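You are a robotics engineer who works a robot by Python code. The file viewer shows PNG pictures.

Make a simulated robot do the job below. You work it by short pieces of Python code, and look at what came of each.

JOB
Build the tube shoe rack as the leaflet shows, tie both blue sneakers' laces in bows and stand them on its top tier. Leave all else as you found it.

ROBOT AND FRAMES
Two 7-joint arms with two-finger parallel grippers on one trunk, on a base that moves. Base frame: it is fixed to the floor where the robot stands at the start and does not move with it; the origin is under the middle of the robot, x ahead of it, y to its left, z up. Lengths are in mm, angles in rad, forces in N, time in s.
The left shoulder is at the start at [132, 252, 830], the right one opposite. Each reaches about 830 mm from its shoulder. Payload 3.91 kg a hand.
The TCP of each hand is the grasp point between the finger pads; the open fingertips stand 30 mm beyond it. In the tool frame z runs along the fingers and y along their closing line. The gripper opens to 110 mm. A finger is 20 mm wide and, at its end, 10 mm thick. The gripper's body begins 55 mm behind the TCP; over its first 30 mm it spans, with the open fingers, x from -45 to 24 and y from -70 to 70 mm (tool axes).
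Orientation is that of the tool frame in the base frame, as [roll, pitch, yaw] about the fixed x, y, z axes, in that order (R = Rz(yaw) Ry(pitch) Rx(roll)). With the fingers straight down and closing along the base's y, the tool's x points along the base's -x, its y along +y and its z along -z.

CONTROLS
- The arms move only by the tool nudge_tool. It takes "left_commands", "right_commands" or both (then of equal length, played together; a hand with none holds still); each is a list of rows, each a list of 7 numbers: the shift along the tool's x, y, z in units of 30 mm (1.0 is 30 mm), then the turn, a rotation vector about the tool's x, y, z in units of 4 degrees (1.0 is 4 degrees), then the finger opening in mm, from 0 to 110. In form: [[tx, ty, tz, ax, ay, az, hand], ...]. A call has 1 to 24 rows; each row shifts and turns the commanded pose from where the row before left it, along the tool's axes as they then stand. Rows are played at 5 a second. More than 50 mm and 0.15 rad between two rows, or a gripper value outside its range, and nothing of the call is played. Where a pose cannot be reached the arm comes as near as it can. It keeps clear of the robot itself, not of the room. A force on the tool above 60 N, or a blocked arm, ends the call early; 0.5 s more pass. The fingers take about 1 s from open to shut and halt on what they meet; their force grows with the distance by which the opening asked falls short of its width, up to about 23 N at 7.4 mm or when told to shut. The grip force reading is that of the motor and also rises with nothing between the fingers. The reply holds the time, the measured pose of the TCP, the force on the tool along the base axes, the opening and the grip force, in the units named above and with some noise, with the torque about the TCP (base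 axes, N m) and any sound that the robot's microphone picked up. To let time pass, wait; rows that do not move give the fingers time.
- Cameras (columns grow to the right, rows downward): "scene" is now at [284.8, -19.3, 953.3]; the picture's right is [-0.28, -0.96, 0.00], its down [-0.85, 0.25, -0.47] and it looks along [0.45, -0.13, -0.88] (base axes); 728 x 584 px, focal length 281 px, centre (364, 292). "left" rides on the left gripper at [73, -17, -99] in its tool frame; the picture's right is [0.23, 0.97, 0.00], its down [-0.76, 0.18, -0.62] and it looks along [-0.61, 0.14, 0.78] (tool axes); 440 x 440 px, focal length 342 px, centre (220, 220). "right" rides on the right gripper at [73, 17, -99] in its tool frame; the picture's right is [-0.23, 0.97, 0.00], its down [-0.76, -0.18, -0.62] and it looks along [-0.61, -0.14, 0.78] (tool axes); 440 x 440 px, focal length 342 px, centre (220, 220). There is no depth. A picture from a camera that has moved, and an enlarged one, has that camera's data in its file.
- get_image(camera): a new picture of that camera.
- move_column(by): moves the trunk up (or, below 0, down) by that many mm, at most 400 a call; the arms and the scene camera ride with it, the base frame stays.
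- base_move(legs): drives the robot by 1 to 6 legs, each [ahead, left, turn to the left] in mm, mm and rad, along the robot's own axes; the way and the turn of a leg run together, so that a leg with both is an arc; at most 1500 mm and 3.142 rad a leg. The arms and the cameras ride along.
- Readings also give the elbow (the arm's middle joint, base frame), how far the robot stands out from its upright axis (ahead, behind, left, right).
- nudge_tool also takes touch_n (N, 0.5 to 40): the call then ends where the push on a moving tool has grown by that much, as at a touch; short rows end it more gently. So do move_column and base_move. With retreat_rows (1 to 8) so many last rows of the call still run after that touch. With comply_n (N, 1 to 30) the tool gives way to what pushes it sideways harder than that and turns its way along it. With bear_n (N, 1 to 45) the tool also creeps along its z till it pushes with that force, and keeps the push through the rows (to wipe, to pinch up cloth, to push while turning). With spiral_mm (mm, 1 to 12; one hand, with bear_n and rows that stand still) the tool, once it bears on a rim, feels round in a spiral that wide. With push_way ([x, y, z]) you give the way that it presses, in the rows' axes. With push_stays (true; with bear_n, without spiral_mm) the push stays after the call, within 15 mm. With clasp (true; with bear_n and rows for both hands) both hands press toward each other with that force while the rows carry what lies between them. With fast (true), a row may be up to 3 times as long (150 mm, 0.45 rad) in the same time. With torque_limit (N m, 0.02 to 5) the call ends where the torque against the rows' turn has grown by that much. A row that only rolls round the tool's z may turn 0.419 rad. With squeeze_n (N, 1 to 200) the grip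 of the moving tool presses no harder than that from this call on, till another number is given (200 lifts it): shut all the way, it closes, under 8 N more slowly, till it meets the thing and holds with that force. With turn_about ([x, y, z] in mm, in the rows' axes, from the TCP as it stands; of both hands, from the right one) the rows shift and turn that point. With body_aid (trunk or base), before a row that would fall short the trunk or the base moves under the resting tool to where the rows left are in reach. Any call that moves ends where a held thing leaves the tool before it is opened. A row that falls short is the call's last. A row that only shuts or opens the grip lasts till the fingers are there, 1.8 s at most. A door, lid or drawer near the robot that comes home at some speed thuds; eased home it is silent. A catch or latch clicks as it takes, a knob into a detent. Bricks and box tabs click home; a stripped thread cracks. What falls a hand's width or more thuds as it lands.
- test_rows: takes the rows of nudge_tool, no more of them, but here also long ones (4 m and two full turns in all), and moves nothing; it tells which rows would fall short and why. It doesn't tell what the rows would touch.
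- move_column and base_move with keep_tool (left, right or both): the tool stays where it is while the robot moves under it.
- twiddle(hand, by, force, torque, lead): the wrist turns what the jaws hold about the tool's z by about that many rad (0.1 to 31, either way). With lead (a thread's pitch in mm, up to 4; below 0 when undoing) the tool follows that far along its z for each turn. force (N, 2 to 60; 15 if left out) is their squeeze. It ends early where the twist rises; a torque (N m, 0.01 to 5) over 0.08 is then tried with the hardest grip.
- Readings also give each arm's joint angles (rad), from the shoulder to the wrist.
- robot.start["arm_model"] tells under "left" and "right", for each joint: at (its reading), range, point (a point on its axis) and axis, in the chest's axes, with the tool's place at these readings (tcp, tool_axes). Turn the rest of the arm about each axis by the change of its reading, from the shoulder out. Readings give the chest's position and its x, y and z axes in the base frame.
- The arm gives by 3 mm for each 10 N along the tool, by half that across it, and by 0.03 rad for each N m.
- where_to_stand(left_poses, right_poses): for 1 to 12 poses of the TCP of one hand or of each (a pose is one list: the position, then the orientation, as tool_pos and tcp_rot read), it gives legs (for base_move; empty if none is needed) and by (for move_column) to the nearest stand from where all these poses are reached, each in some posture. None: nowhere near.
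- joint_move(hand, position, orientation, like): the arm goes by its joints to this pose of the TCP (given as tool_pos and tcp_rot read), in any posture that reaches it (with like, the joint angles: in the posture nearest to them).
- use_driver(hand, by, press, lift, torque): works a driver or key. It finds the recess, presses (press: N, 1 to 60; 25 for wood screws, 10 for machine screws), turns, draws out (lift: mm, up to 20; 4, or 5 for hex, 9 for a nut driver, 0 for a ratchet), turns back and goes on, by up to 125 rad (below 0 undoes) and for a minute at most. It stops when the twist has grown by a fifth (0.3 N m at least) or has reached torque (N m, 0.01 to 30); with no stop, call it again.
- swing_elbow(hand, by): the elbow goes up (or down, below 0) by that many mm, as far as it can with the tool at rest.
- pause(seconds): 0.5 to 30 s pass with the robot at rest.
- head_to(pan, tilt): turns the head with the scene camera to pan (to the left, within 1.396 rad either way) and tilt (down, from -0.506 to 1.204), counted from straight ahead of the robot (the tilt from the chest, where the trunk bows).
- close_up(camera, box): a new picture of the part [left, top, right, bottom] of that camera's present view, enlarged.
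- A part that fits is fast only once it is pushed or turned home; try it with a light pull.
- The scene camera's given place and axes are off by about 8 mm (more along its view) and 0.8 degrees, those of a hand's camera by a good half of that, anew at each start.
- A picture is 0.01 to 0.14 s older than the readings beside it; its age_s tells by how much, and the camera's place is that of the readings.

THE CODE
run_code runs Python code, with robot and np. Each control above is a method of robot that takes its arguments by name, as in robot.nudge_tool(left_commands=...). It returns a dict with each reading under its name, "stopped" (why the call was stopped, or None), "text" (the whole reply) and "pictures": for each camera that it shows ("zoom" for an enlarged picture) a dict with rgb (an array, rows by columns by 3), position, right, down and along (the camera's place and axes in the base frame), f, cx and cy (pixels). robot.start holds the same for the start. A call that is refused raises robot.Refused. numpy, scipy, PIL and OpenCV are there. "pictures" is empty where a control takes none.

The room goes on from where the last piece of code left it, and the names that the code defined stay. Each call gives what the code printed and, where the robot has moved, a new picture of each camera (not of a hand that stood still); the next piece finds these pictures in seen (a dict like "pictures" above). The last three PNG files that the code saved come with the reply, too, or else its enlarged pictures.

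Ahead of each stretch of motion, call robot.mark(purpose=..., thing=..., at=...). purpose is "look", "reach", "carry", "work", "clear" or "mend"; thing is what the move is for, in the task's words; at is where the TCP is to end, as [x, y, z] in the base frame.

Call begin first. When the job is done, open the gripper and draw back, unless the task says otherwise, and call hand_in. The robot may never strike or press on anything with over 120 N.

Request:
begin()

```text
The code runs in /workdir/runs/start0.
clock: 0.0
left_tool_pos: [406.0, 146.9, 710.0]
left_tcp_rot: [3.14, 0.0, -3.142]
left_force: [-0.4, 0.1, 1.3]
left_torque: [0.03, 0.02, 0.04]
left_grip_width: 110.3
left_gripper_force: 0.1
left_joint angles: [2.073, 0.621, -1.009, 2.354, 1.686, -2.011, 1.695]
left_elbow: [410.9, 427.1, 764.9]
right_tool_pos: [476.5, -242.2, 724.3]
right_tcp_rot: [3.141, 0.003, -3.141]
right_force: [-0.2, -0.1, 0.9]
right_torque: [-0.01, -0.01, -0.03]
right_grip_width: 109.7
right_gripper_force: 0.0
right_joint angles: [2.066, 0.887, -0.935, 2.164, 1.648, -2.011, 1.237]
right_elbow: [360.7, -493.3, 782.0]
trunk travel left (down, up): [-100.0, 414.0]
robot x, y, heading: [0.4, -1.1, -0.001]
stands out: [523.0, 320.0, 500.0, 570.0]
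chest position: [118.5, 0.5, 844.4]
chest axes: [[0.7084, 0.0, -0.7059], [0.0, 1.0, 0.0], [0.7059, 0.0, 0.7084]]
head pan, tilt: [-0.283, 1.08]
at 0 s; pictures: scene, right, left
```

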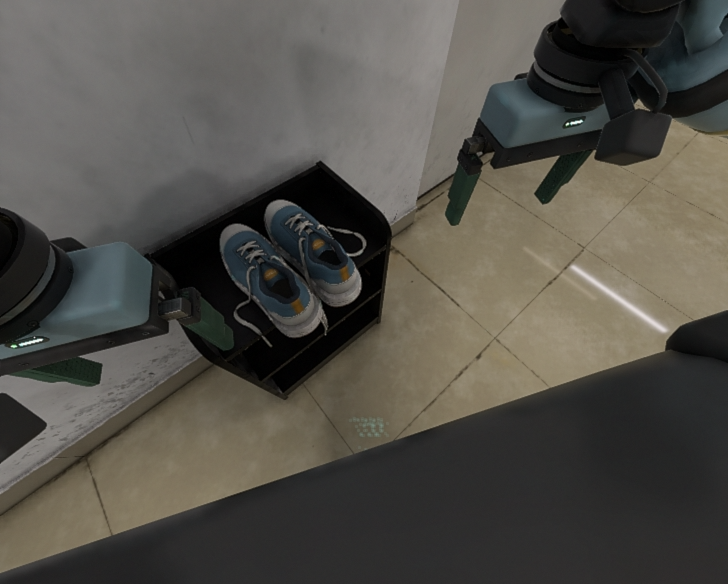

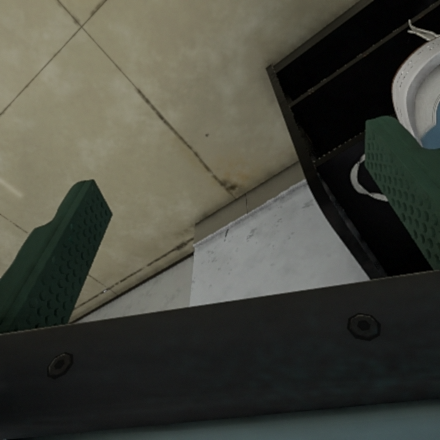

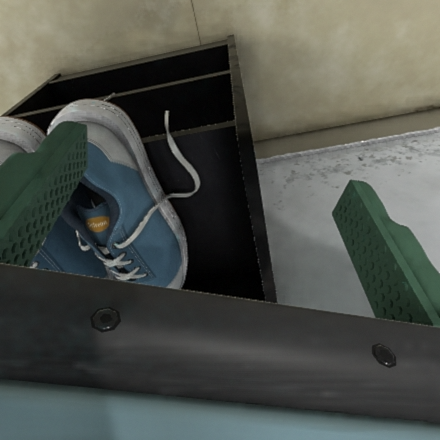

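```python
import json
print(robot.start.keys())
for k,v in robot.start.items():
    if k not in('pictures','text'): print(k, v)
for c,p in robot.start['pictures'].items():
    print(c,{k:v for k,v in p.items() if k!='rgb'})
r=robot.close_up(camera='scene',box=[170,150,410,390])
print(r['text'])
print([m for m in dir(robot) if not m.startswith('_')])
```

```text
dict_keys(['stopped', 'text', 'clock', 'left_tool_pos', 'left_tcp_rot', 'left_force', 'left_torque', 'left_grip_width', 'left_gripper_force', 'left_joint angles', 'left_elbow', 'right_tool_pos', 'right_tcp_rot', 'right_force', 'right_torque', 'right_grip_width', 'right_gripper_force', 'right_joint angles', 'right_elbow', 'trunk travel left (down, up)', 'robot x, y, heading', 'stands out', 'chest position', 'chest axes', 'head pan, tilt', 'pictures', 'arm_model'])
stopped None
clock 0.0
left_tool_pos [406.0, 146.9, 710.0]
left_tcp_rot [3.14, 0.0, -3.142]
left_force [-0.4, 0.1, 1.3]
left_torque [0.03, 0.02, 0.04]
left_grip_width 110.3
left_gripper_force 0.1
left_joint angles [2.073, 0.621, -1.009, 2.354, 1.686, -2.011, 1.695]
left_elbow [410.9, 427.1, 764.9]
right_tool_pos [476.5, -242.2, 724.3]
right_tcp_rot [3.141, 0.003, -3.141]
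right_force [-0.2, -0.1, 0.9]
right_torque [-0.01, -0.01, -0.03]
right_grip_width 109.7
right_gripper_force 0.0
right_joint angles [2.066, 0.887, -0.935, 2.164, 1.648, -2.011, 1.237]
right_elbow [360.7, -493.3, 782.0]
trunk travel left (down, up) [-100.0, 414.0]
robot x, y, heading [0.4, -1.1, -0.001]
stands out [523.0, 320.0, 500.0, 570.0]
chest position [118.5, 0.5, 844.4]
chest axes [[0.7084, 0.0, -0.7059], [0.0, 1.0, 0.0], [0.7059, 0.0, 0.7084]]
head pan, tilt [-0.283, 1.08]
arm_model {'left': {'at': [2.07275, 0.62046, -1.00897, 2.35427, 1.68651, -2.0101, 1.69471], 'range': [[-1.15192, 2.96706], [-0.40143, 2.56563], [-2.56563, 2.56563], [0.03491, 2.51327], [-2.86234, 2.86234], [-2.00713, 2.00713], [-3.00197, 3.00197]], 'point': [[20.0, 182.0, 0.0], [20.0, 252.0, 0.0], [91.2, 310.1, 39.1], [262.6, 424.8, 151.4], [244.2, 334.3, 196.5], [164.9, 146.7, 242.9], [203.8, 146.7, 203.9]], 'axis': [[0.0, -1.0, 0.0], [-0.4812, 0.0, 0.8766], [-0.7132, -0.5814, -0.3915], [0.6787, -0.4334, -0.5928], [0.3794, 0.8981, -0.2223], [-0.7029, 0.1235, -0.7004], [-0.7059, 0.0, 0.7084]], 'slides': [False, False, False, False, False, False, False], 'tcp': [299.0, 146.7, 108.3], 'tool_axes': [[-0.7084, 0.0, -0.7059], [0.0, 1.0, 0.0], [0.7059, 0.0, -0.7084]]}, 'right': {'at': [2.06664, 0.88628, -0.93567, 2.16456, 1.64759, -2.00992, 1.23691], 'range': [[-1.15192, 2.96706], [-0.40143, 2.56563], [-2.56563, 2.56563], [0.03491, 2.51327], [-2.86234, 2.86234], [-2.00713, 2.00713], [-3.00197, 3.00197]], 'point': [[20.0, -182.0, 0.0], [20.0, -252.0, 0.0], [75.5, -329.3, 30.0], [213.1, -494.6, 124.7], [222.5, -421.2, 196.0], [203.6, -242.5, 302.6], [242.4, -242.5, 263.7]], 'axis': [[0.0, -1.0, 0.0], [0.4758, 0.0, -0.8796], [0.5562, -0.7747, 0.3008], [-0.7873, -0.3751, 0.4894], [-0.0905, 0.8554, 0.5101],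 [0.6685, -0.3274, 0.6677], [0.7066, -0.0004, -0.7076]], 'slides': [False, False, False, False, False, False, False], 'tcp': [337.8, -242.6, 168.1], 'tool_axes': [[-0.7076, -0.0002, -0.7066], [0.0001, 1.0, -0.0004], [0.7066, -0.0004, -0.7076]]}}
scene {'position': array([284.8, -19.3, 953.3]), 'right': array([-0.2785, -0.9604,  0.    ]), 'down': array([-0.8472,  0.2456, -0.4711]), 'along': array([ 0.4525, -0.1312, -0.8821]), 'f': 281.1, 'cx': 364.0, 'cy': 292.0, 'age_s': 0.032}
right {'position': array([ 402.9, -225.6,  822.2]), 'right': array([ 2.264e-01,  9.740e-01, -3.000e-04]), 'down': array([ 0.7624, -0.177 ,  0.6225]), 'along': array([ 0.6062, -0.1412, -0.7827]), 'f': 342.4, 'cx': 220.0, 'cy': 220.0, 'age_s': 0.051}
left {'position': array([333.2, 128.8, 808.4]), 'right': array([-2.262e-01,  9.740e-01,  7.000e-04]), 'down': array([0.762 , 0.1765, 0.623 ]), 'along': array([ 0.6068,  0.1415, -0.7822]), 'f': 342.4, 'cx': 220.0, 'cy': 220.0, 'age_s': 0.029}
2.43 times; it has an f, cx and cy of its own
['Refused', 'start']
at 0 s; pictures: 002_zoom.png
```

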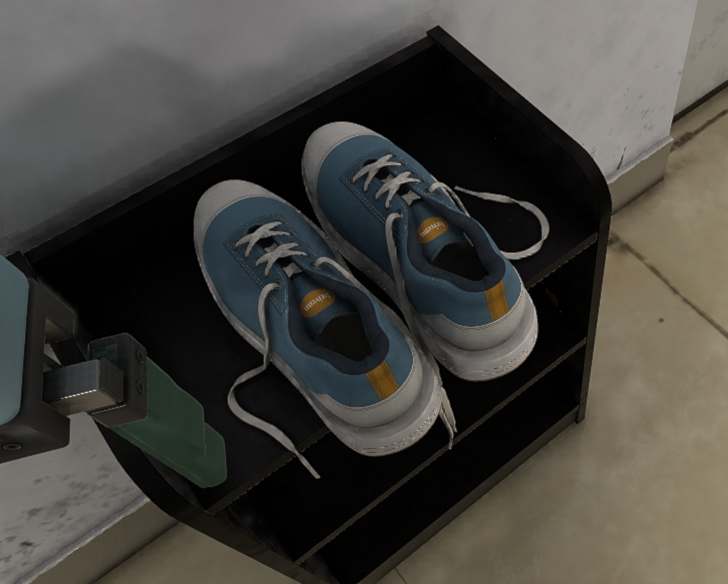

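```python
from PIL import Image
import cv2
def save(p,name):
    Image.fromarray(p['rgb'] if isinstance(p,dict) else p).save(name)
robot.mark(purpose='look',thing='rack parts and leaflet',at=[406,147,710])
V={}
for nm,(pan,tilt) in {'L':(1.2,0.55),'R':(-1.2,0.55)}.items():
    r=robot.head_to(pan=pan,tilt=tilt)
    print(r['head pan, tilt'], r['pictures'].keys())
    p=r['pictures']['scene']; V[nm]=p
    print({k:v for k,v in p.items() if k!='rgb'})
    save(p,f'look_{nm}.png')
```

```text
[1.201, 0.548] dict_keys([])
Traceback (most recent call last):
  File "code2", line 10, in <module>
    p=r['pictures']['scene']; V[nm]=p
      ~~~~~~~~~~~~~^^^^^^^^^
KeyError: 'scene'
at 2 s; pictures: scene
```

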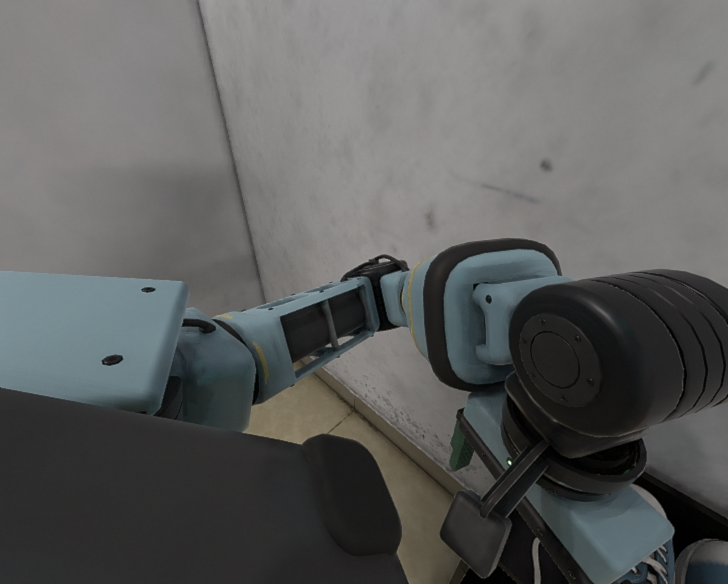

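```python
V['L']=seen['scene']
r=robot.head_to(pan=-1.39,tilt=0.35)
p=robot.get_image(camera='scene')['pictures']['scene'];V['R']=p
print({k:v for k,v in p.items() if k!='rgb'})
```

```text
{'position': array([ 236.9, -101.2, 1019.2]), 'right': array([-0.9833, -0.182 ,  0.    ]), 'down': array([-0.0625,  0.3375, -0.9392]), 'along': array([ 0.171 , -0.9236, -0.3433]), 'f': 281.1, 'cx': 364.0, 'cy': 292.0, 'age_s': 0.031}
at 5 s; pictures: scene
```

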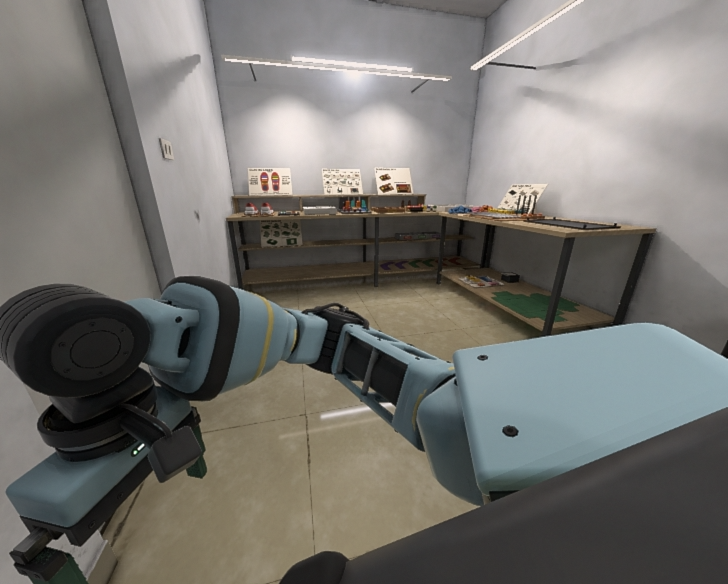

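```python
for i,b in enumerate([[430,160,670,350],[225,150,345,260],[330,150,450,260]]):
    r=robot.close_up(camera='scene',box=b)
    save(r['pictures']['zoom'],f'z{i}.png')
```

```text
at 5 s; pictures: z0.png, z1.png, z2.png
```

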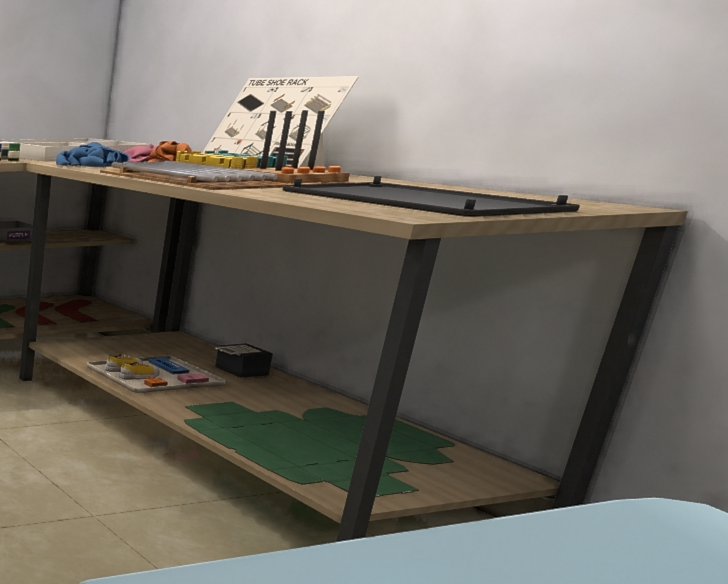

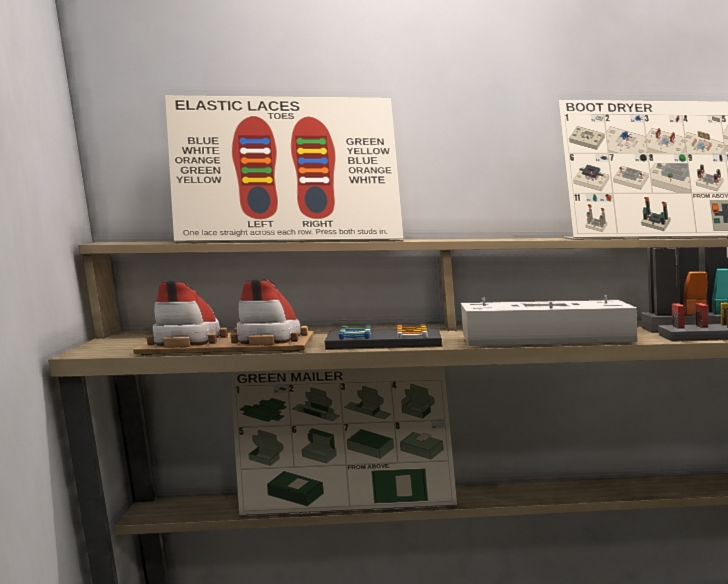

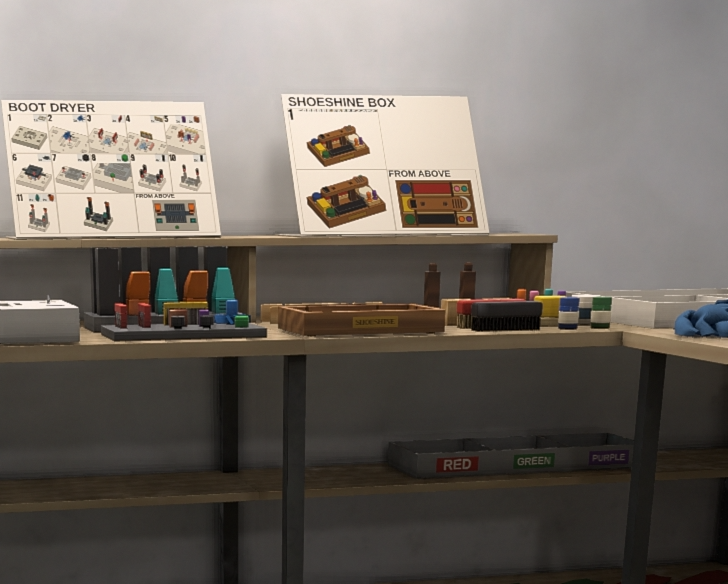

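```python
def ray(p,u,v):
    d=np.array(p['along'])+np.array(p['right'])*(u-p['cx'])/p['f']+np.array(p['down'])*(v-p['cy'])/p['f']
    return np.array(p['position'],float),d/np.linalg.norm(d)
def onz(p,u,v,z):
    o,d=ray(p,u,v); return o+d*(z-o[2])/d[2]
def proj(p,X):
    X=np.array(X,float)-np.array(p['position']); z=X@np.array(p['along'])
    return np.array([p['cx']+p['f']*(X@np.array(p['right']))/z,p['cy']+p['f']*(X@np.array(p['down']))/z]).T
def tri(obs):
    A=np.zeros((3,3));b=np.zeros(3)
    rs=[ray(*o) for o in obs]
    for o,d in rs:
        M=np.eye(3)-np.outer(d,d);A+=M;b+=M@o
    X=np.linalg.solve(A,b)
    return X,[round(float(np.linalg.norm(np.cross(X-o,d))),1) for o,d in rs]
np.set_printoptions(precision=1,suppress=True,linewidth=160)
p=V['R']
print('leg far',onz(p,438,285,0),'back bench leg',onz(p,376,287,0))
for z in(700,750,800,850):
    print(z,onz(p,566,234,z),onz(p,656,229,z),onz(p,438,213,z),onz(p,228,218,z))
s=robot.start['pictures']['scene']
print('shelf',onz(s,285,398,0),onz(s,380,322,0),'wall',onz(s,415,222,0),onz(s,0,515,0))
r=robot.close_up(camera='scene',box=[480,175,580,240]);save(r['pictures']['zoom'],'z0.png')
r=robot.close_up(camera='scene',box=[528,190,728,400]);save(r['pictures']['zoom'],'z1.png')
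```

```text
leg far [  -38.  -3223.1     0. ] back bench leg [  643.  -3026.5    -0. ]
700 [ -879.  -2500.9   700. ] [-1773.4 -2957.3   700. ] [  -45.9 -4390.9   700. ] [ 2440.8 -3173.1   700. ]
750 [ -704.2 -2125.    750. ] [-1458.5 -2509.9   750. ] [   -1.6 -3719.    750. ] [ 2095.5 -2691.9   750. ]
800 [ -529.4 -1749.1   800. ] [-1143.6 -2062.5   800. ] [   42.7 -3047.    800. ] [ 1750.3 -2210.7   800. ]
850 [ -354.6 -1373.2   850. ] [ -828.7 -1615.1   850. ] [   87.  -2375.1   850. ] [ 1405.1 -1729.5   850. ]
shelf [474.9 188.8   0. ] [ 638.8 -182.5    0. ] wall [1048.8 -476.3    0. ] [391.9 973.    0. ]
at 5 s; pictures: z0.png, z1.png
```

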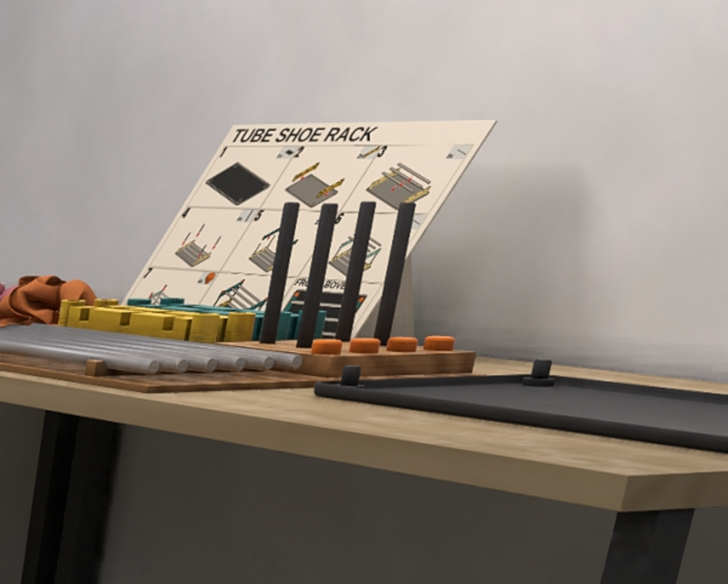

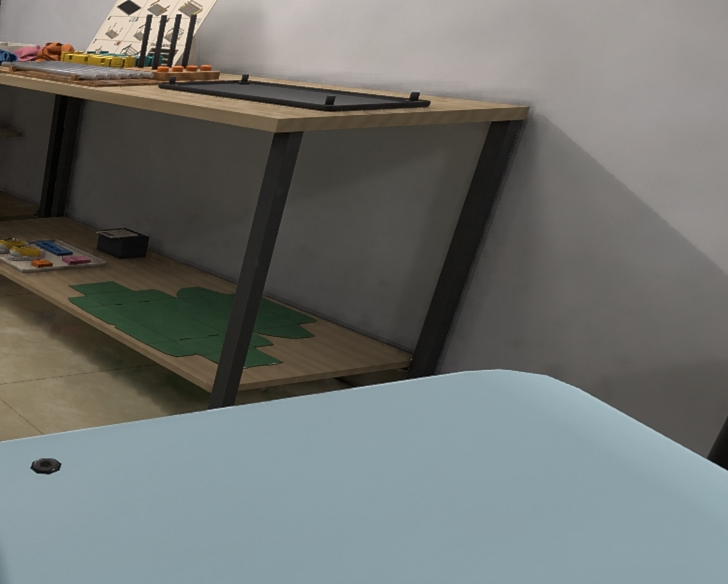

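```python
th=np.radians(23.9)
A=np.array([np.cos(th),np.sin(th),0]);B=np.array([-np.sin(th),np.cos(th),0])
def room(X): return np.array([X@A,X@B,X[2]])
for nm,uv in dict(tray1=(523,222),tray2=(590,228),tray3=(622,225),tubes=(470,216),leaf=(497,212)).items():
    print(nm,room(onz(V['R'],*uv,790)))
o,d=ray(V['L'],230,150); print('corner',room(o+d*(755-o@A)/(d@A)))
robot.mark(purpose='reach',thing='tube shoe rack kit',at=[-200,-1900,1100])
r=robot.move_column(by=400)
print(r['text'])
```

```text
tray1 [-1474.8 -2001.7   790. ]
tray2 [-1626.7 -1610.4   790. ]
tray3 [-1992.  -1685.9   790. ]
tubes [-1379.  -2538.9   790. ]
leaf [-1937.5 -2899.3   790. ]
corner [ 755.  1182.3  902.6]
clock: 10.1
left_tool_pos: [406.3, 145.6, 1108.7]
left_tcp_rot: [3.138, -0.002, -3.142]
left_force: [-0.8, 0.3, -0.3]
left_torque: [0.01, -0.01, 0.01]
left_grip_width: 110.3
left_gripper_force: 0.1
left_joint angles: [1.527, 0.595, -1.126, 1.955, 1.503, -1.932, 1.306]
left_elbow: [303.8, 415.4, 1193.1]
right_tool_pos: [476.5, -243.0, 1123.6]
right_tcp_rot: [3.14, 0.001, -3.141]
right_force: [0.8, -0.2, 0.3]
right_torque: [0.0, -0.02, 0.01]
right_grip_width: 109.7
right_gripper_force: 0.0
right_joint angles: [1.503, 0.709, -1.005, 1.712, 1.422, -1.984, 0.918]
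right_elbow: [279.7, -449.1, 1193.4]
trunk travel left (down, up): [-500.0, 14.0]
robot x, y, heading: [0.4, -1.1, -0.001]
stands out: [528.0, 280.0, 489.0, 529.0]
chest position: [-2.4, 0.4, 1250.1]
chest axes: [[0.9822, 0.0, -0.1878], [0.0, 1.0, 0.0001], [0.1878, -0.0001, 0.9822]]
head pan, tilt: [-1.388, 0.351]
at 10 s; pictures: scene, right, left
```

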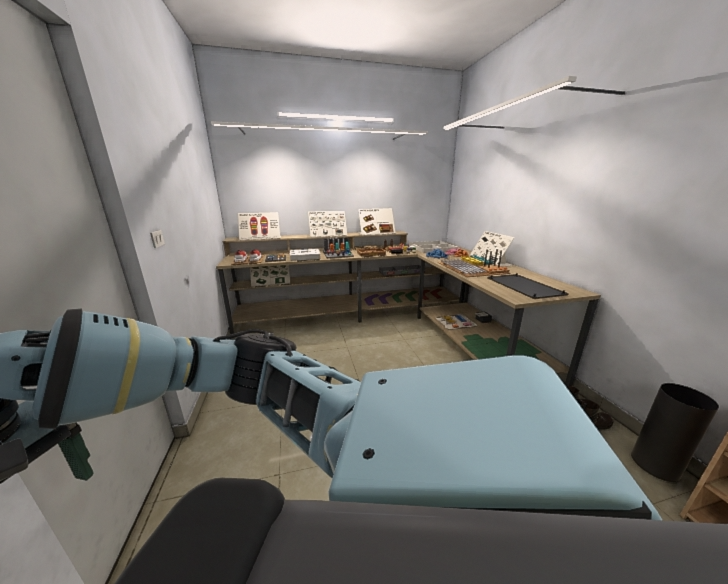

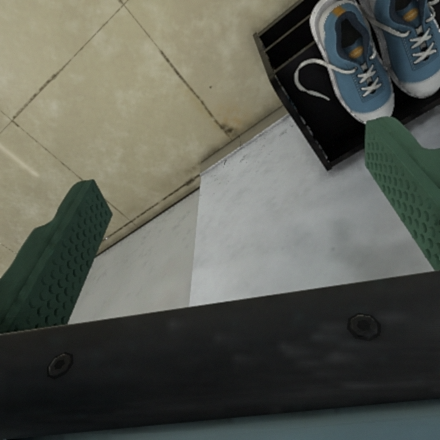

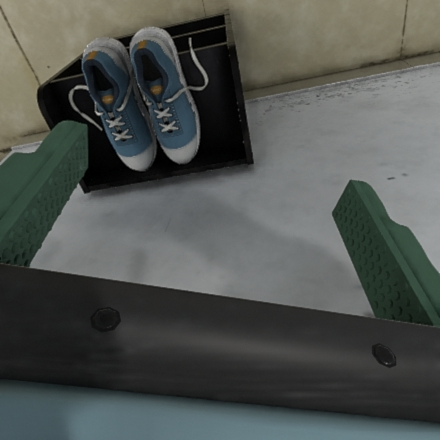

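```python
V['R2']=seen['scene'];V['l2']=seen['left'];V['r2']=seen['right']
p=V['R2'];q=V['R']
for nm,a_,b_ in [('near corner',(566,234),(513,306)),('back corner',(656,229),(601,295)),('far',(438,213),(418,257))]:
    X,e=tri([(q,*a_),(p,*b_)]);print(nm,X,room(X),e)
for nm,uv in dict(bin=(655,478),wood=(685,518),legfar=(419,320)).items(): print(nm,room(onz(p,*uv,0)))
for nm,uv in dict(t1=(489,279),t2=(534,297),t3=(568,293),t4=(513,274),tubes=(447,265),tubes2=(470,275)).items(): print(nm,room(onz(p,*uv,790)))
r=robot.close_up(camera='scene',box=[430,210,610,330]);save(r['pictures']['zoom'],'z0.png')
r=robot.close_up(camera='left',box=[40,10,250,220]);save(r['pictures']['zoom'],'z1.png');V['l2z']=r['pictures']['zoom']
```

```text
near corner [ -565.  -1834.8   790.4] [-1259.9 -1448.6   790.4] [4.2, 4.2]
back corner [-1214.1 -2161.7   788.7] [-1985.8 -1484.5   788.7] [0.6, 0.6]
far [   29.3 -3097.8   792.5] [-1228.3 -2844.    792.5] [10.7, 10.7]
bin [-1777.5  -800.7     0. ]
wood [-1684.2  -620.5     0. ]
legfar [-1339.3 -2915.5     0. ]
t1 [-1471.5 -1976.2   790. ]
t2 [-1508. -1555.   790.]
t3 [-1798.2 -1565.1   790. ]
t4 [-1760.3 -2053.    790. ]
tubes [-1366.2 -2457.6   790. ]
tubes2 [-1387.7 -2111.3   790. ]
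at 10 s; pictures: z0.png, z1.png
```

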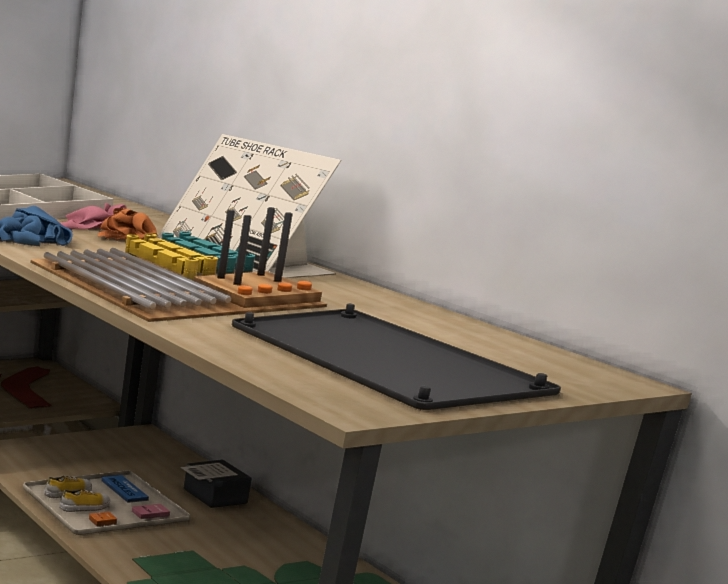

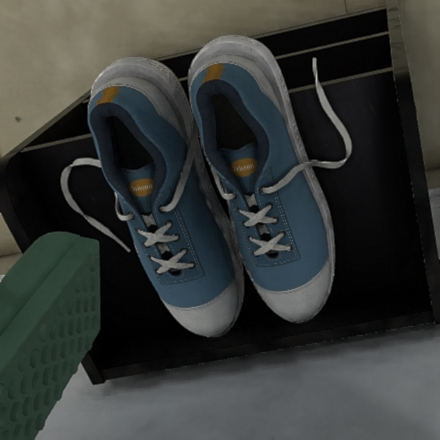

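```python
def se2log(cur,tgt):
    x,y,h=cur;dx,dy=tgt[0]-x,tgt[1]-y;w=(tgt[2]-h+np.pi)%(2*np.pi)-np.pi
    lx=np.cos(h)*dx+np.sin(h)*dy;ly=-np.sin(h)*dx+np.cos(h)*dy
    if abs(w)<1e-4: return [float(lx),float(ly),float(w)]
    k=(w/2)/np.sin(w/2);c,s=np.cos(w/2),np.sin(w/2)
    return [float(k*(c*lx+s*ly)),float(k*(-s*lx+c*ly)),float(w)]
r=robot.base_move(legs=[[350,-750,-1.2]])
print(r['stopped'],r['robot x, y, heading'],r['stands out'])
cur=r['robot x, y, heading'];print(room(np.array([cur[0],cur[1],0])))
th=np.radians(23.3)
A=np.array([np.cos(th),np.sin(th),0]);B=np.array([-np.sin(th),np.cos(th),0])
mid=-600*A-1500*B; tg=-780*A-2050*B
m=[mid[0],mid[1],th-np.radians(135)];t=[tg[0],tg[1],th-np.pi]
print(se2log(cur,m),se2log(m,t))
if r['stopped'] is None and np.hypot(cur[0]+127,cur[1]+768)<80:
    r=robot.base_move(legs=[se2log(cur,m),se2log(m,t)])
    print(r['text'])
    r=robot.head_to(pan=0,tilt=0.75)
```

```text
None [-119.8, -772.1, -1.195] [528.0, 280.0, 490.0, 530.0]
[-422.3 -657.4    0. ]
[862.9839541549479, 167.22815213617076, -0.7545327744776662] [386.63519574863176, 450.7468622269154, -0.7853981633974483]
clock: 26.1
left_tool_pos: [-197.0, -2452.1, 1111.2]
left_tcp_rot: [3.14, 0.002, 0.419]
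left_force: [0.1, 0.9, -1.2]
left_torque: [0.0, -0.02, -0.04]
left_grip_width: 110.3
left_gripper_force: 0.0
left_joint angles: [1.529, 0.597, -1.124, 1.958, 1.504, -1.934, 1.306]
left_elbow: [10.4, -2657.1, 1193.6]
right_tool_pos: [-418.2, -2124.6, 1124.0]
right_tcp_rot: [3.14, 0.002, 0.417]
right_force: [1.0, -0.6, -0.6]
right_torque: [-0.03, 0.01, -0.02]
right_grip_width: 109.7
right_gripper_force: 0.1
right_joint angles: [1.504, 0.71, -1.004, 1.714, 1.422, -1.984, 0.918]
right_elbow: [-324.8, -1857.3, 1193.5]
trunk travel left (down, up): [-499.0, 15.0]
robot x, y, heading: [114.4, -2152.9, -2.722]
stands out: [527.0, 280.0, 489.0, 530.0]
chest position: [118.8, -2152.3, 1250.5]
chest axes: [[-0.8978, -0.3987, -0.1873], [0.4058, -0.914, 0.0003], [-0.1713, -0.0757, 0.9823]]
head pan, tilt: [-1.388, 0.351]
at 28 s; pictures: scene, right, left
```

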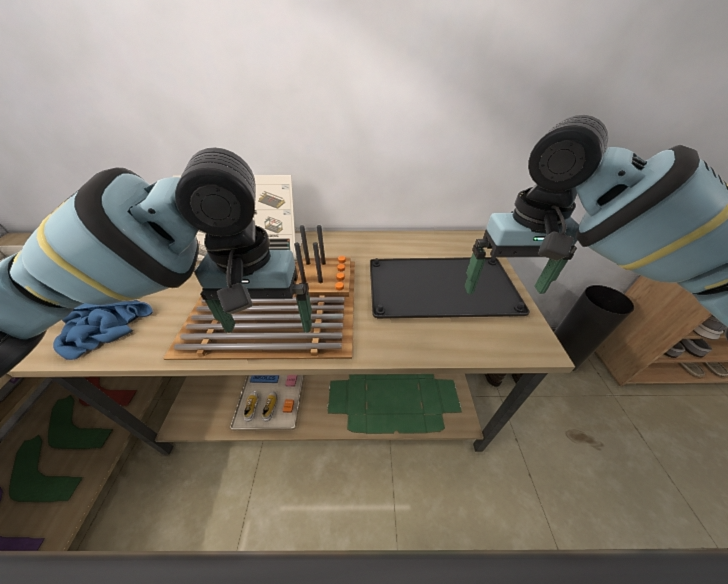

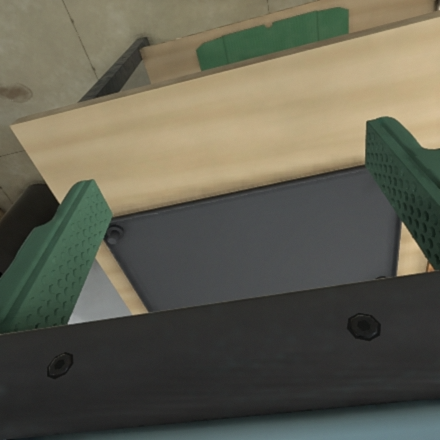

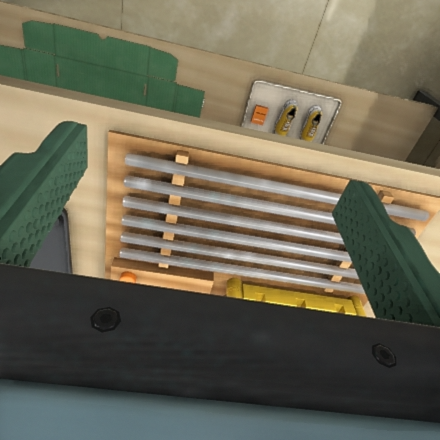

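```python
from scipy.spatial.transform import Rotation as Rot, Slerp
V['b0']=seen['scene'];V['b0l']=seen['left'];V['b0r']=seen['right']
p=V['b0']
e1=onz(p,20,372,790);e2=onz(p,573,366,790)
print(e1,e2,np.degrees(np.arctan2(*(e1-e2)[[1,0]])))
c=[onz(p,*uv,795) for uv in[(372,259),(506,258),(529,315),(373,318)]]
for i in range(4): print(c[i],np.linalg.norm(c[i]-c[i-1]),np.degrees(np.arctan2(*(c[i]-c[i-1])[[1,0]])))
ST={'r':r}
r=robot.close_up(camera='scene',box=[160,170,370,370]);save(r['pictures']['zoom'],'z0.png')
r=robot.close_up(camera='scene',box=[350,230,550,350]);save(r['pictures']['zoom'],'z1.png')
print(r.keys())
```

```text
[    7.6 -3160.7   790. ] [ -584.3 -1871.2   790. ] -65.34593907042978
[ -795.8 -2525.3   795. ] 297.2115299925997 -156.66573076596342
[-1007.9 -2063.4   795. ] 508.3238068643007 114.6650948163441
[ -726.2 -1979.7   795. ] 293.86641052595456 16.540217464785663
[ -522.9 -2407.6   795. ] 473.73491235268733 -64.58325192636927
dict_keys(['stopped', 'text', '3.64 times; it has an f, cx and cy of its own', 'pictures'])
at 28 s; pictures: z0.png, z1.png
```

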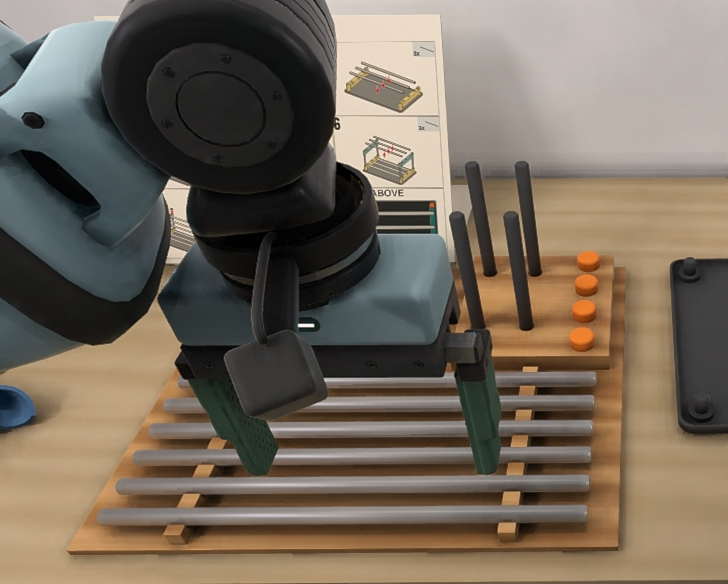

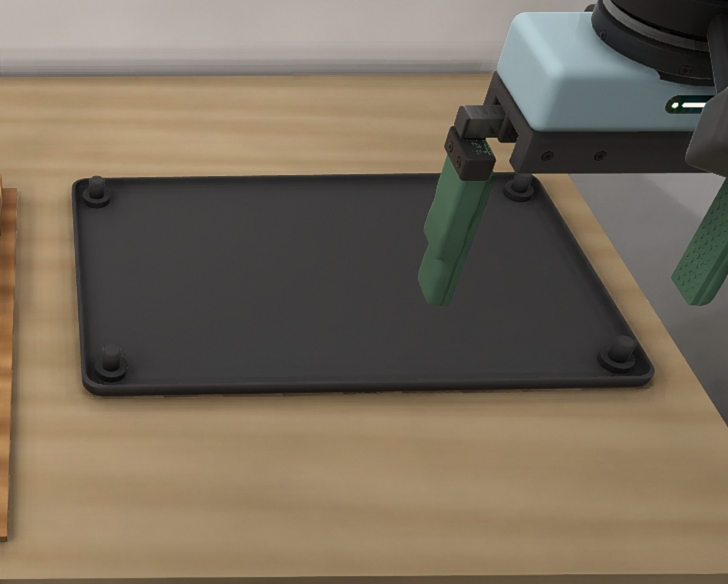

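```python
lib='''
import numpy as np, cv2
from PIL import Image, ImageDraw
from scipy.spatial.transform import Rotation as Rot, Slerp
def Rz(a): return Rot.from_euler('z',a,degrees=True).as_matrix()
def Ry(a): return Rot.from_euler('y',a,degrees=True).as_matrix()
def Rx(a): return Rot.from_euler('x',a,degrees=True).as_matrix()
def unit(v): v=np.array(v,float); return v/np.linalg.norm(v)
def toW(X): return FR['R'].T@(np.array(X,float)-FR['o'])
def toB(X): return FR['R']@np.array(X,float)+FR['o']
def picW(p):
    q=dict(p);q['position']=toW(p['position'])
    for k in('right','down','along'): q[k]=FR['R'].T@np.array(p[k])
    return q
def upd(r):
    if 'left_tool_pos' in r or 'right_tool_pos' in r:
        ST.setdefault('all',{}).update({k:v for k,v in r.items() if k not in('pictures',)})
    return r
def pose(h):
    a=ST['all']; return toW(a[h+'_tool_pos']),FR['R'].T@Rot.from_euler('xyz',a[h+'_tcp_rot']).as_matrix()
def force(h): return FR['R'].T@np.array(ST['all'][h+'_force'])
def torque(h): return FR['R'].T@np.array(ST['all'][h+'_torque'])
def basepose():
    x,y,hd=ST['all']['robot x, y, heading'];w=toW([x,y,0]);return np.array([w[0],w[1],(hd-FR['h']+np.pi)%(2*np.pi)-np.pi])
def rep(hs=('left','right')):
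    a=ST['all']
    if isinstance(hs,str): hs=[hs]
    for h in hs:
        P,R=pose(h)
        print(h,'P',P,'z',np.round(R[:,2],3).tolist(),'y',np.round(R[:,1],3).tolist(),'F',force(h),'T',np.round(torque(h),2).tolist(),'w',a[h+'_grip_width'],'gf',a[h+'_gripper_force'],'q',np.round(a[h+'_joint angles'],2).tolist())
    print('t',a['clock'],'stopped',a['stopped'],[l for l in a['text'].split(chr(10)) if ('sound' in l or 'short' in l or 'heard' in l)])
def Rzy(z,y):
    z=unit(z);y=np.array(y,float);y=unit(y-z*(y@z));return np.column_stack([np.cross(y,z),y,z])
DOWN=Rzy([0,0,-1],[0,-1,0])
def mark(purpose,thing,at): robot.mark(purpose=purpose,thing=thing,at=[float(round(x,1)) for x in toB(at)])
def sample(P0,R0,g0,wps,step=40.,ang=0.13,n=None,ease=True,blend=0):
    Ps=[np.array(P0,float)];Rs=[R0];gs=[g0]
    for w in wps:
        Ps.append(np.array(w[0],float) if w[0] is not None else Ps[-1]);Rs.append(w[1] if len(w)>1 and w[1] is not None else Rs[-1]);gs.append(w[2] if len(w)>2 and w[2] is not None else gs[-1])
    L=[max(np.linalg.norm(Ps[i+1]-Ps[i])/step,Rot.from_matrix(Rs[i].T@Rs[i+1]).magnitude()/ang,1e-3) for i in range(len(wps))]
    T=np.concatenate([[0],np.cumsum(L)])
    sl=Slerp(T,Rot.from_matrix(np.array(Rs)));Ps=np.array(Ps)
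    def at(t):
        t=min(max(t,0),T[-1]);return np.array([np.interp(t,T,Ps[:,k]) for k in range(3)]),sl(t).as_matrix(),float(np.interp(t,T,gs))
    N=n or max(1,int(np.ceil(T[-1]+(1 if ease and T[-1]>1.5 else 0)-1e-6)))
    w=np.ones(N)
    if ease and N>2: w[0]=.55;w[-1]=.45
    ts=np.cumsum(w)/w.sum()*T[-1]
    return [at(t) for t in ts]
def torows(P,R,seq):
    rows=[]
    for Q,S,g in seq:
        d=R.T@(Q-P)/30;a=Rot.from_matrix(R.T@S).as_rotvec()/np.radians(4)
        rows.append([float(x) for x in d]+[float(x) for x in a]+[float(min(110,max(0,g)))]);P,R=Q,S
    return rows
def plan(L=None,R=None,step=40.,ang=0.13,ease=True,hold=0):
    W={h:w for h,w in(('left',L),('right',R)) if w is not None}
    S={h:sample(*start(h),G[h],w,step,ang,ease=ease) for h,w in W.items()}
    N=max(len(s) for s in S.values())
    S={h:sample(*start(h),G[h],w,step,ang,n=N,ease=ease) for h,w in W.items()}
    for h in S: S[h]+= [S[h][-1]]*hold
    return S
def start(h):
    P,R=pose(h)
    return P,R
def test(L=None,R=None,**k):
    S=plan(L,R,**k);out={}
    for h,s in S.items():
        if len(s)>24: s=[s[i] for i in np.round(np.linspace(0,len(s)-1,24)).astype(int)]
        out[h+'_commands']=torows(*start(h),s)
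    t=robot.test_rows(**out)['text'];print(t);return t
def play(S,**kw):
    N=len(next(iter(S.values())));i=0
    prev={h:start(h) for h in S}
    nch=int(np.ceil(N/24));ch=int(np.ceil(N/nch))
    while i<N:
        a={h+'_commands':torows(*prev[h],s[i:i+ch]) for h,s in S.items()}
        r=upd(robot.nudge_tool(**a,**kw))
        for h,s in S.items():
            e=s[min(i+ch,N)-1];G[h]=e[2];prev[h]=start(h);CMD[h]=(e[0],e[1])
        i+=ch
        if r['stopped']: print('STOPPED:',r['stopped']);break
    return r
def go(L=None,R=None,step=40.,ang=0.13,ease=True,hold=0,**kw):
    return play(plan(L,R,step,ang,ease,hold),**kw)
def go1(h,wps,**kw): return go(**{('L' if h=='left' else 'R'):wps},**kw)
def grip(h=None,w=None,n=1,**kw):
    d=h if isinstance(h,dict) else {h:w}
    r=upd(robot.nudge_tool(**{k+'_commands':[[0,0,0,0,0,0,float(v)]]*n for k,v in d.items()},**kw));G.update(d);return r
def img(c): return picW(robot.get_image(camera=c)['pictures'][c])
def zoom(c,box,name=None):
    p=picW(robot.close_up(camera=c,box=[int(round(b)) for b in box])['pictures']['zoom'])
    if name: save(p,name)
    return p
def zoomat(c,X,half,name=None,p=None):
    p=p or img(c);u,v=proj(p,X);H,Wd=p['rgb'].shape[:2];hx=half*Wd/H
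    u=min(max(u,hx),Wd-hx);v=min(max(v,half),H-half)
    return zoom(c,[u-hx,v-half,u+hx,v+half],name)
def drive(x,y,hd=0,**kw):
    r=upd(robot.base_move(legs=[se2log(basepose(),[x,y,hd])],**kw));print('base',basepose()[:2],round(np.degrees(basepose()[2]),2),r['stopped'],r['stands out']);return r
def poseB(P,R): return [float(x) for x in toB(P)]+[float(x) for x in Rot.from_matrix(FR['R']@R).as_euler('xyz')]
def draw(p,pts,name,lines=(),scale=1,gain=1):
    im=Image.fromarray(np.clip(255*(p['rgb']/255.)**(1/gain),0,255).astype(np.uint8));im=im.resize((im.width*scale,im.height*scale),Image.LANCZOS);d=ImageDraw.Draw(im)
    for X in pts:
        u,v=proj(p,X)*scale;d.line([u-5,v,u+5,v],fill=(255,0,0));d.line([u,v-5,u,v+5],fill=(255,0,0))
    for l in lines: d.line([tuple(proj(p,X)*scale) for X in l],fill=(0,255,0))
    im.save(name)
'''
exec(lib)
FR={'o':np.array([114.4,-2152.9,0]),'h':np.radians(-155.3)};FR['R']=Rz(-155.3)
G={'left':110,'right':110};CMD={}
upd(ST['r']);rep();print(basepose())
for k in('b0','b0l','b0r'):V[k]=picW(V[k])
p=V['b0'];print(p['position'])
for nm,uv in dict(e1=(20,372),e2=(573,366),t1=(372,259),t2=(506,258),t3=(529,315),t4=(373,318),board1=(165,358),board2=(352,357),leaf=(294,240)).items(): print(nm,onz(p,*uv,792))
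P,R=pose('left');print(R)
test(L=[([430,400,1090],R)])
```

```text
left P [ 410.7  141.9 1110.3] z [0.002, 0.002, -1.0] y [0.012, 1.0, 0.002] F [ 0.3 -0.  -0.3] T [0.0, 0.01, -0.01] w 110.3 gf 0.0 q [1.53, 0.6, -1.12, 1.96, 1.5, -1.93, 1.31]
right P [ 472.9 -247.2 1123.4] z [0.002, 0.002, -1.0] y [0.014, 1.0, 0.002] F [ 0.  -0.2  0.2] T [0.0, 0.0, -0.03] w 109.7 gf 0.1 q [1.5, 0.71, -1.0, 1.72, 1.42, -1.98, 0.92]
t 28.0 stopped None []
[ 0.2  0.2 -0. ]
[ 121.7   -0.5 1427.6]
e1 [516.9 868.3 792. ]
e2 [ 515.8 -546.2  792. ]
t1 [986.6 -42.2 792. ]
t2 [ 986.3 -553.   792. ]
t3 [ 694.1 -511.   792. ]
t4 [688.1 -35.1 792. ]
board1 [554. 521. 792.]
board2 [550.6  25.7 792. ]
leaf [1122.7  275.9  792. ]
[[-1.  0.  0.]
 [ 0.  1.  0.]
 [-0.  0. -1.]]
every row is in reach
at 28 s; pictures: scene
```

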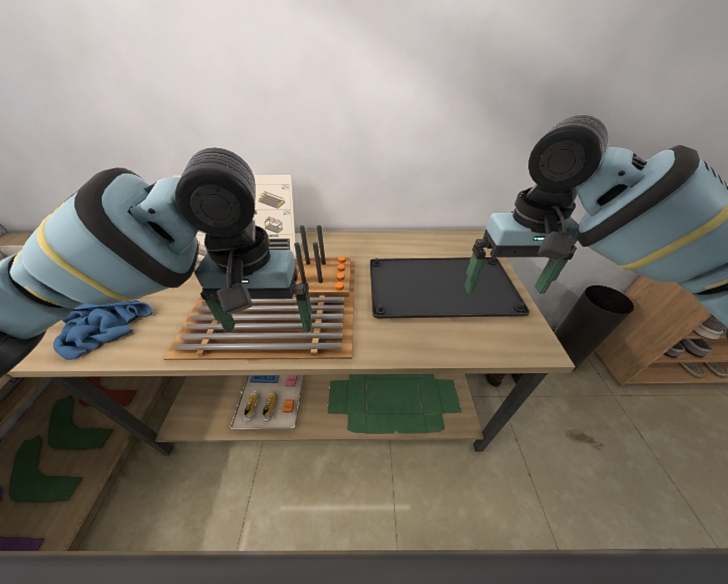

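```python
DOWN=Rzy([0,0,-1],[0,1,0])
print('leg',onz(V['b0'],479,451,0),onz(V['b0'],165,455,0))
mark('look','leaflet',[410,400,1050])
go(L=[([410,400,1050],DOWN)])
rep('left')
V['b1']=img('scene')
z=zoom('scene',[180,165,305,265],'z0.png')
z=zoom('scene',[180,215,370,365],'z1.png')
```

```text
leg [ 565.2 -539.5    0. ] [567.4 907.5   0. ]
left P [ 407.7  400.1 1046.7] z [0.001, -0.001, -1.0] y [0.006, 1.0, -0.001] F [-0.3 -0.3 -0.4] T [0.03, -0.03, 0.01] w 110.3 gf 0.0 q [1.48, 1.28, -1.27, 1.93, 1.51, -1.63, 0.64]
t 30.2 stopped None []
at 30 s; pictures: scene, left, z0.png, z1.png
```

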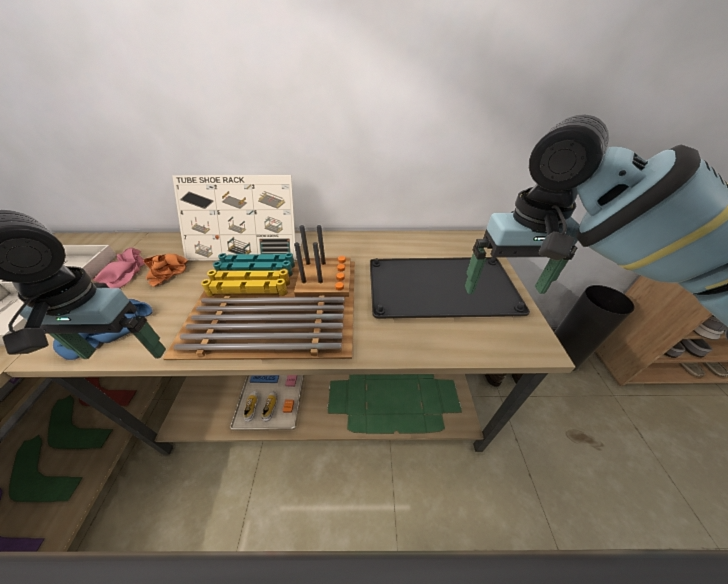

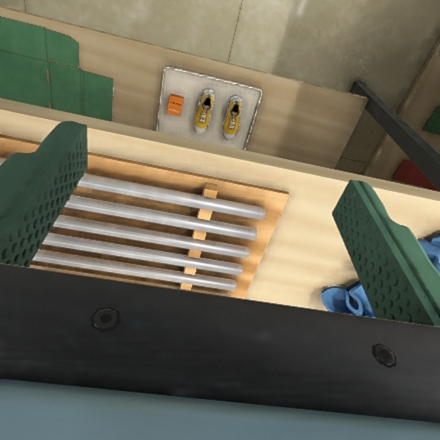

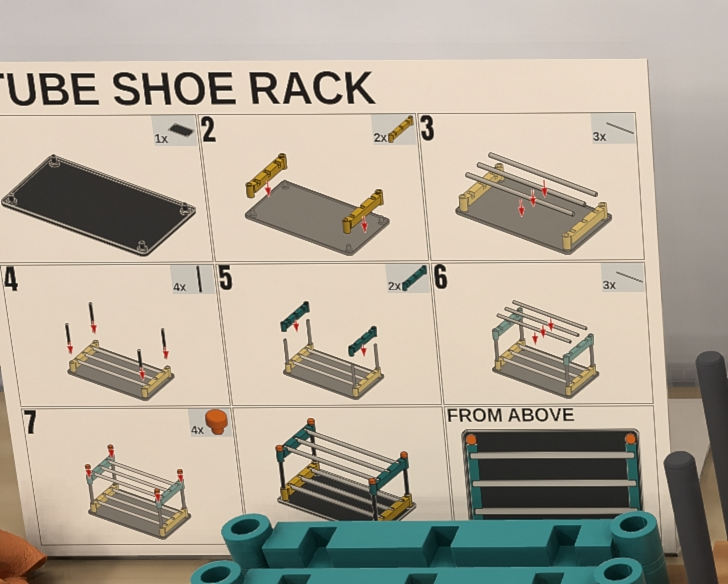

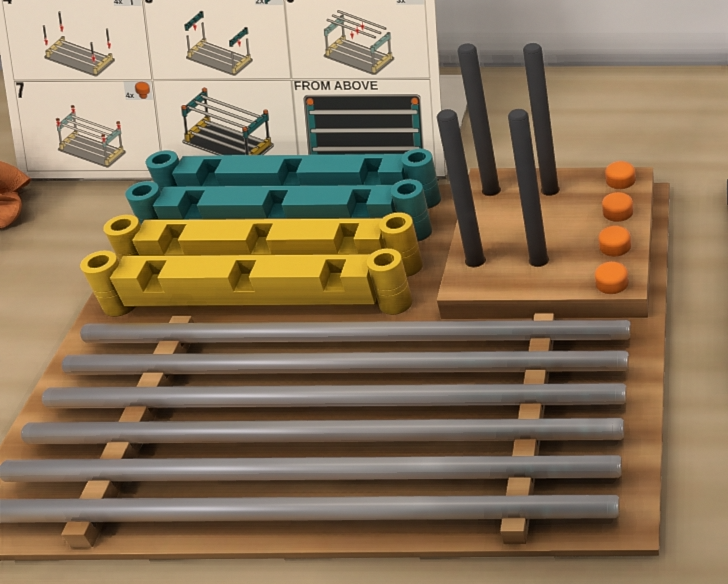

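```python
V['b1z']=z
z=zoom('scene',[210,180,295,240],'z0.png')
z=zoom('scene',[190,210,295,265],'z1.png')
z=zoom('scene',[195,240,300,310],'z2.png');V['b1y']=z
```

```text
at 30 s; pictures: z0.png, z1.png, z2.png
```

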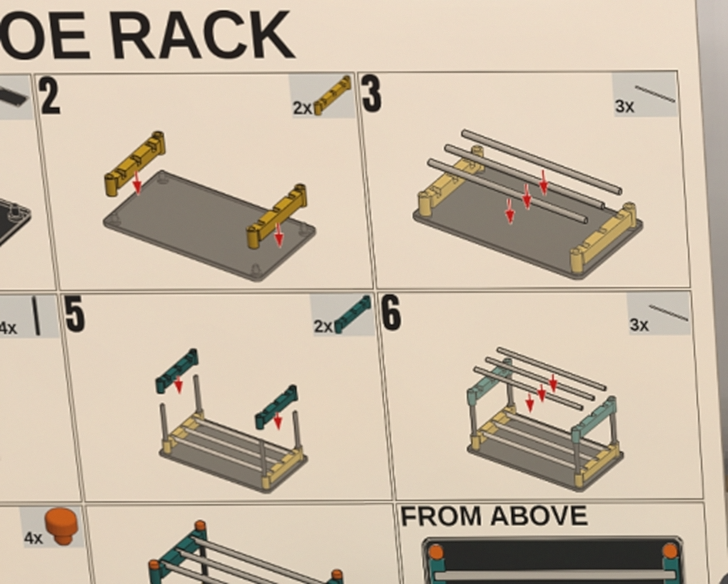

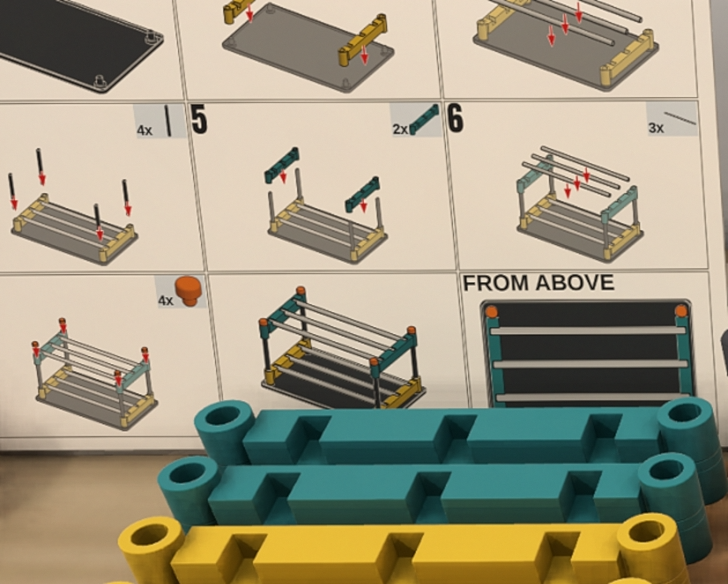

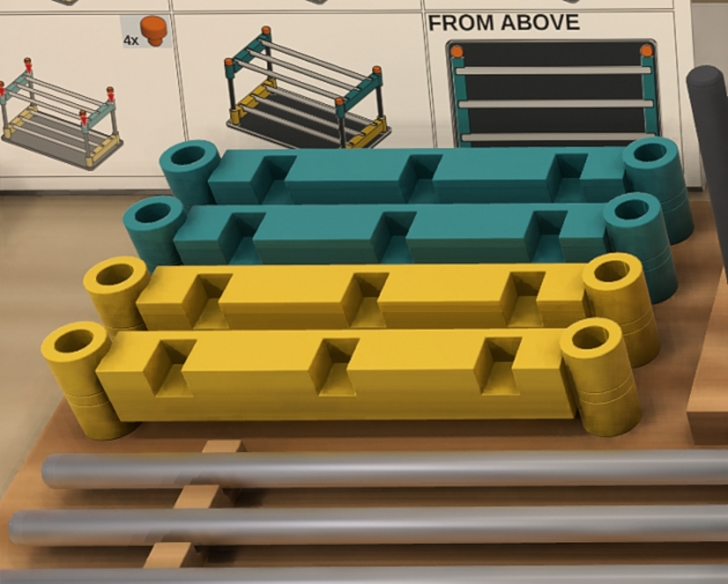

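```python
p=V['b1y']
sock={'Y1':[(76,338),(590,335)],'Y2':[(114,272),(612,268)],'T1':[(152,212),(632,209)],'T2':[(188,155),(650,152)]}
for z in (845,855,865):
    print(z,{k:[onz(p,*uv,z)[:2] for uv in v] for k,v in sock.items()})
print('bottom front of Y1 right',onz(p,611,436,798))
GL=Rz(-90)@DOWN;GR=Rz(90)@DOWN
for x in (780,830,930):
    r=robot.where_to_stand(left_poses=[poseB([x,340,850],GL)],right_poses=[poseB([x-50,340,850],GR)]);print(x,r['text'])
r=robot.where_to_stand(left_poses=[poseB([835,-60,860],DOWN)],right_poses=[poseB([835,-505,860],DOWN)]);print(r['text'])
r=robot.where_to_stand(left_poses=[poseB([960,-60,1060],DOWN)],right_poses=[poseB([960,-505,1060],DOWN)]);print(r['text'])
```

```text
845 {'Y1': [array([801.3, 490.1]), array([800.3, 256.2])], 'Y2': [array([849.1, 491.1]), array([849. , 255.7])], 'T1': [array([895.9, 490.4]), array([895.2, 255. ])], 'T2': [array([943.6, 489.7]), array([943.1, 254.9])]}
855 {'Y1': [array([789.6, 481.7]), array([788.7, 251.8])], 'Y2': [array([836.6, 482.7]), array([836.5, 251.3])], 'T1': [array([882.6, 482. ]), array([881.9, 250.6])], 'T2': [array([929.5, 481.3]), array([929. , 250.5])]}
865 {'Y1': [array([778. , 473.3]), array([777. , 247.4])], 'Y2': [array([824.1, 474.2]), array([824. , 246.9])], 'T1': [array([869.3, 473.5]), array([868.6, 246.2])], 'T2': [array([915.4, 472.9]), array([914.9, 246.1])]}
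bottom front of Y1 right [782.6 252.4 798. ]
780 legs: [[300.0, 300.0, 0.0]]
by: -100.0
830 legs: [[375.0, 225.0, 0.0]]
by: -100.0
930 legs: [[450.0, 300.0, 0.0]]
by: -100.0
legs: [[300.0, -150.0, 0.0]]
by: -100.0
legs: [[450.0, -150.0, 0.0]]
by: 0.0
at 30 s; pictures: scene
```

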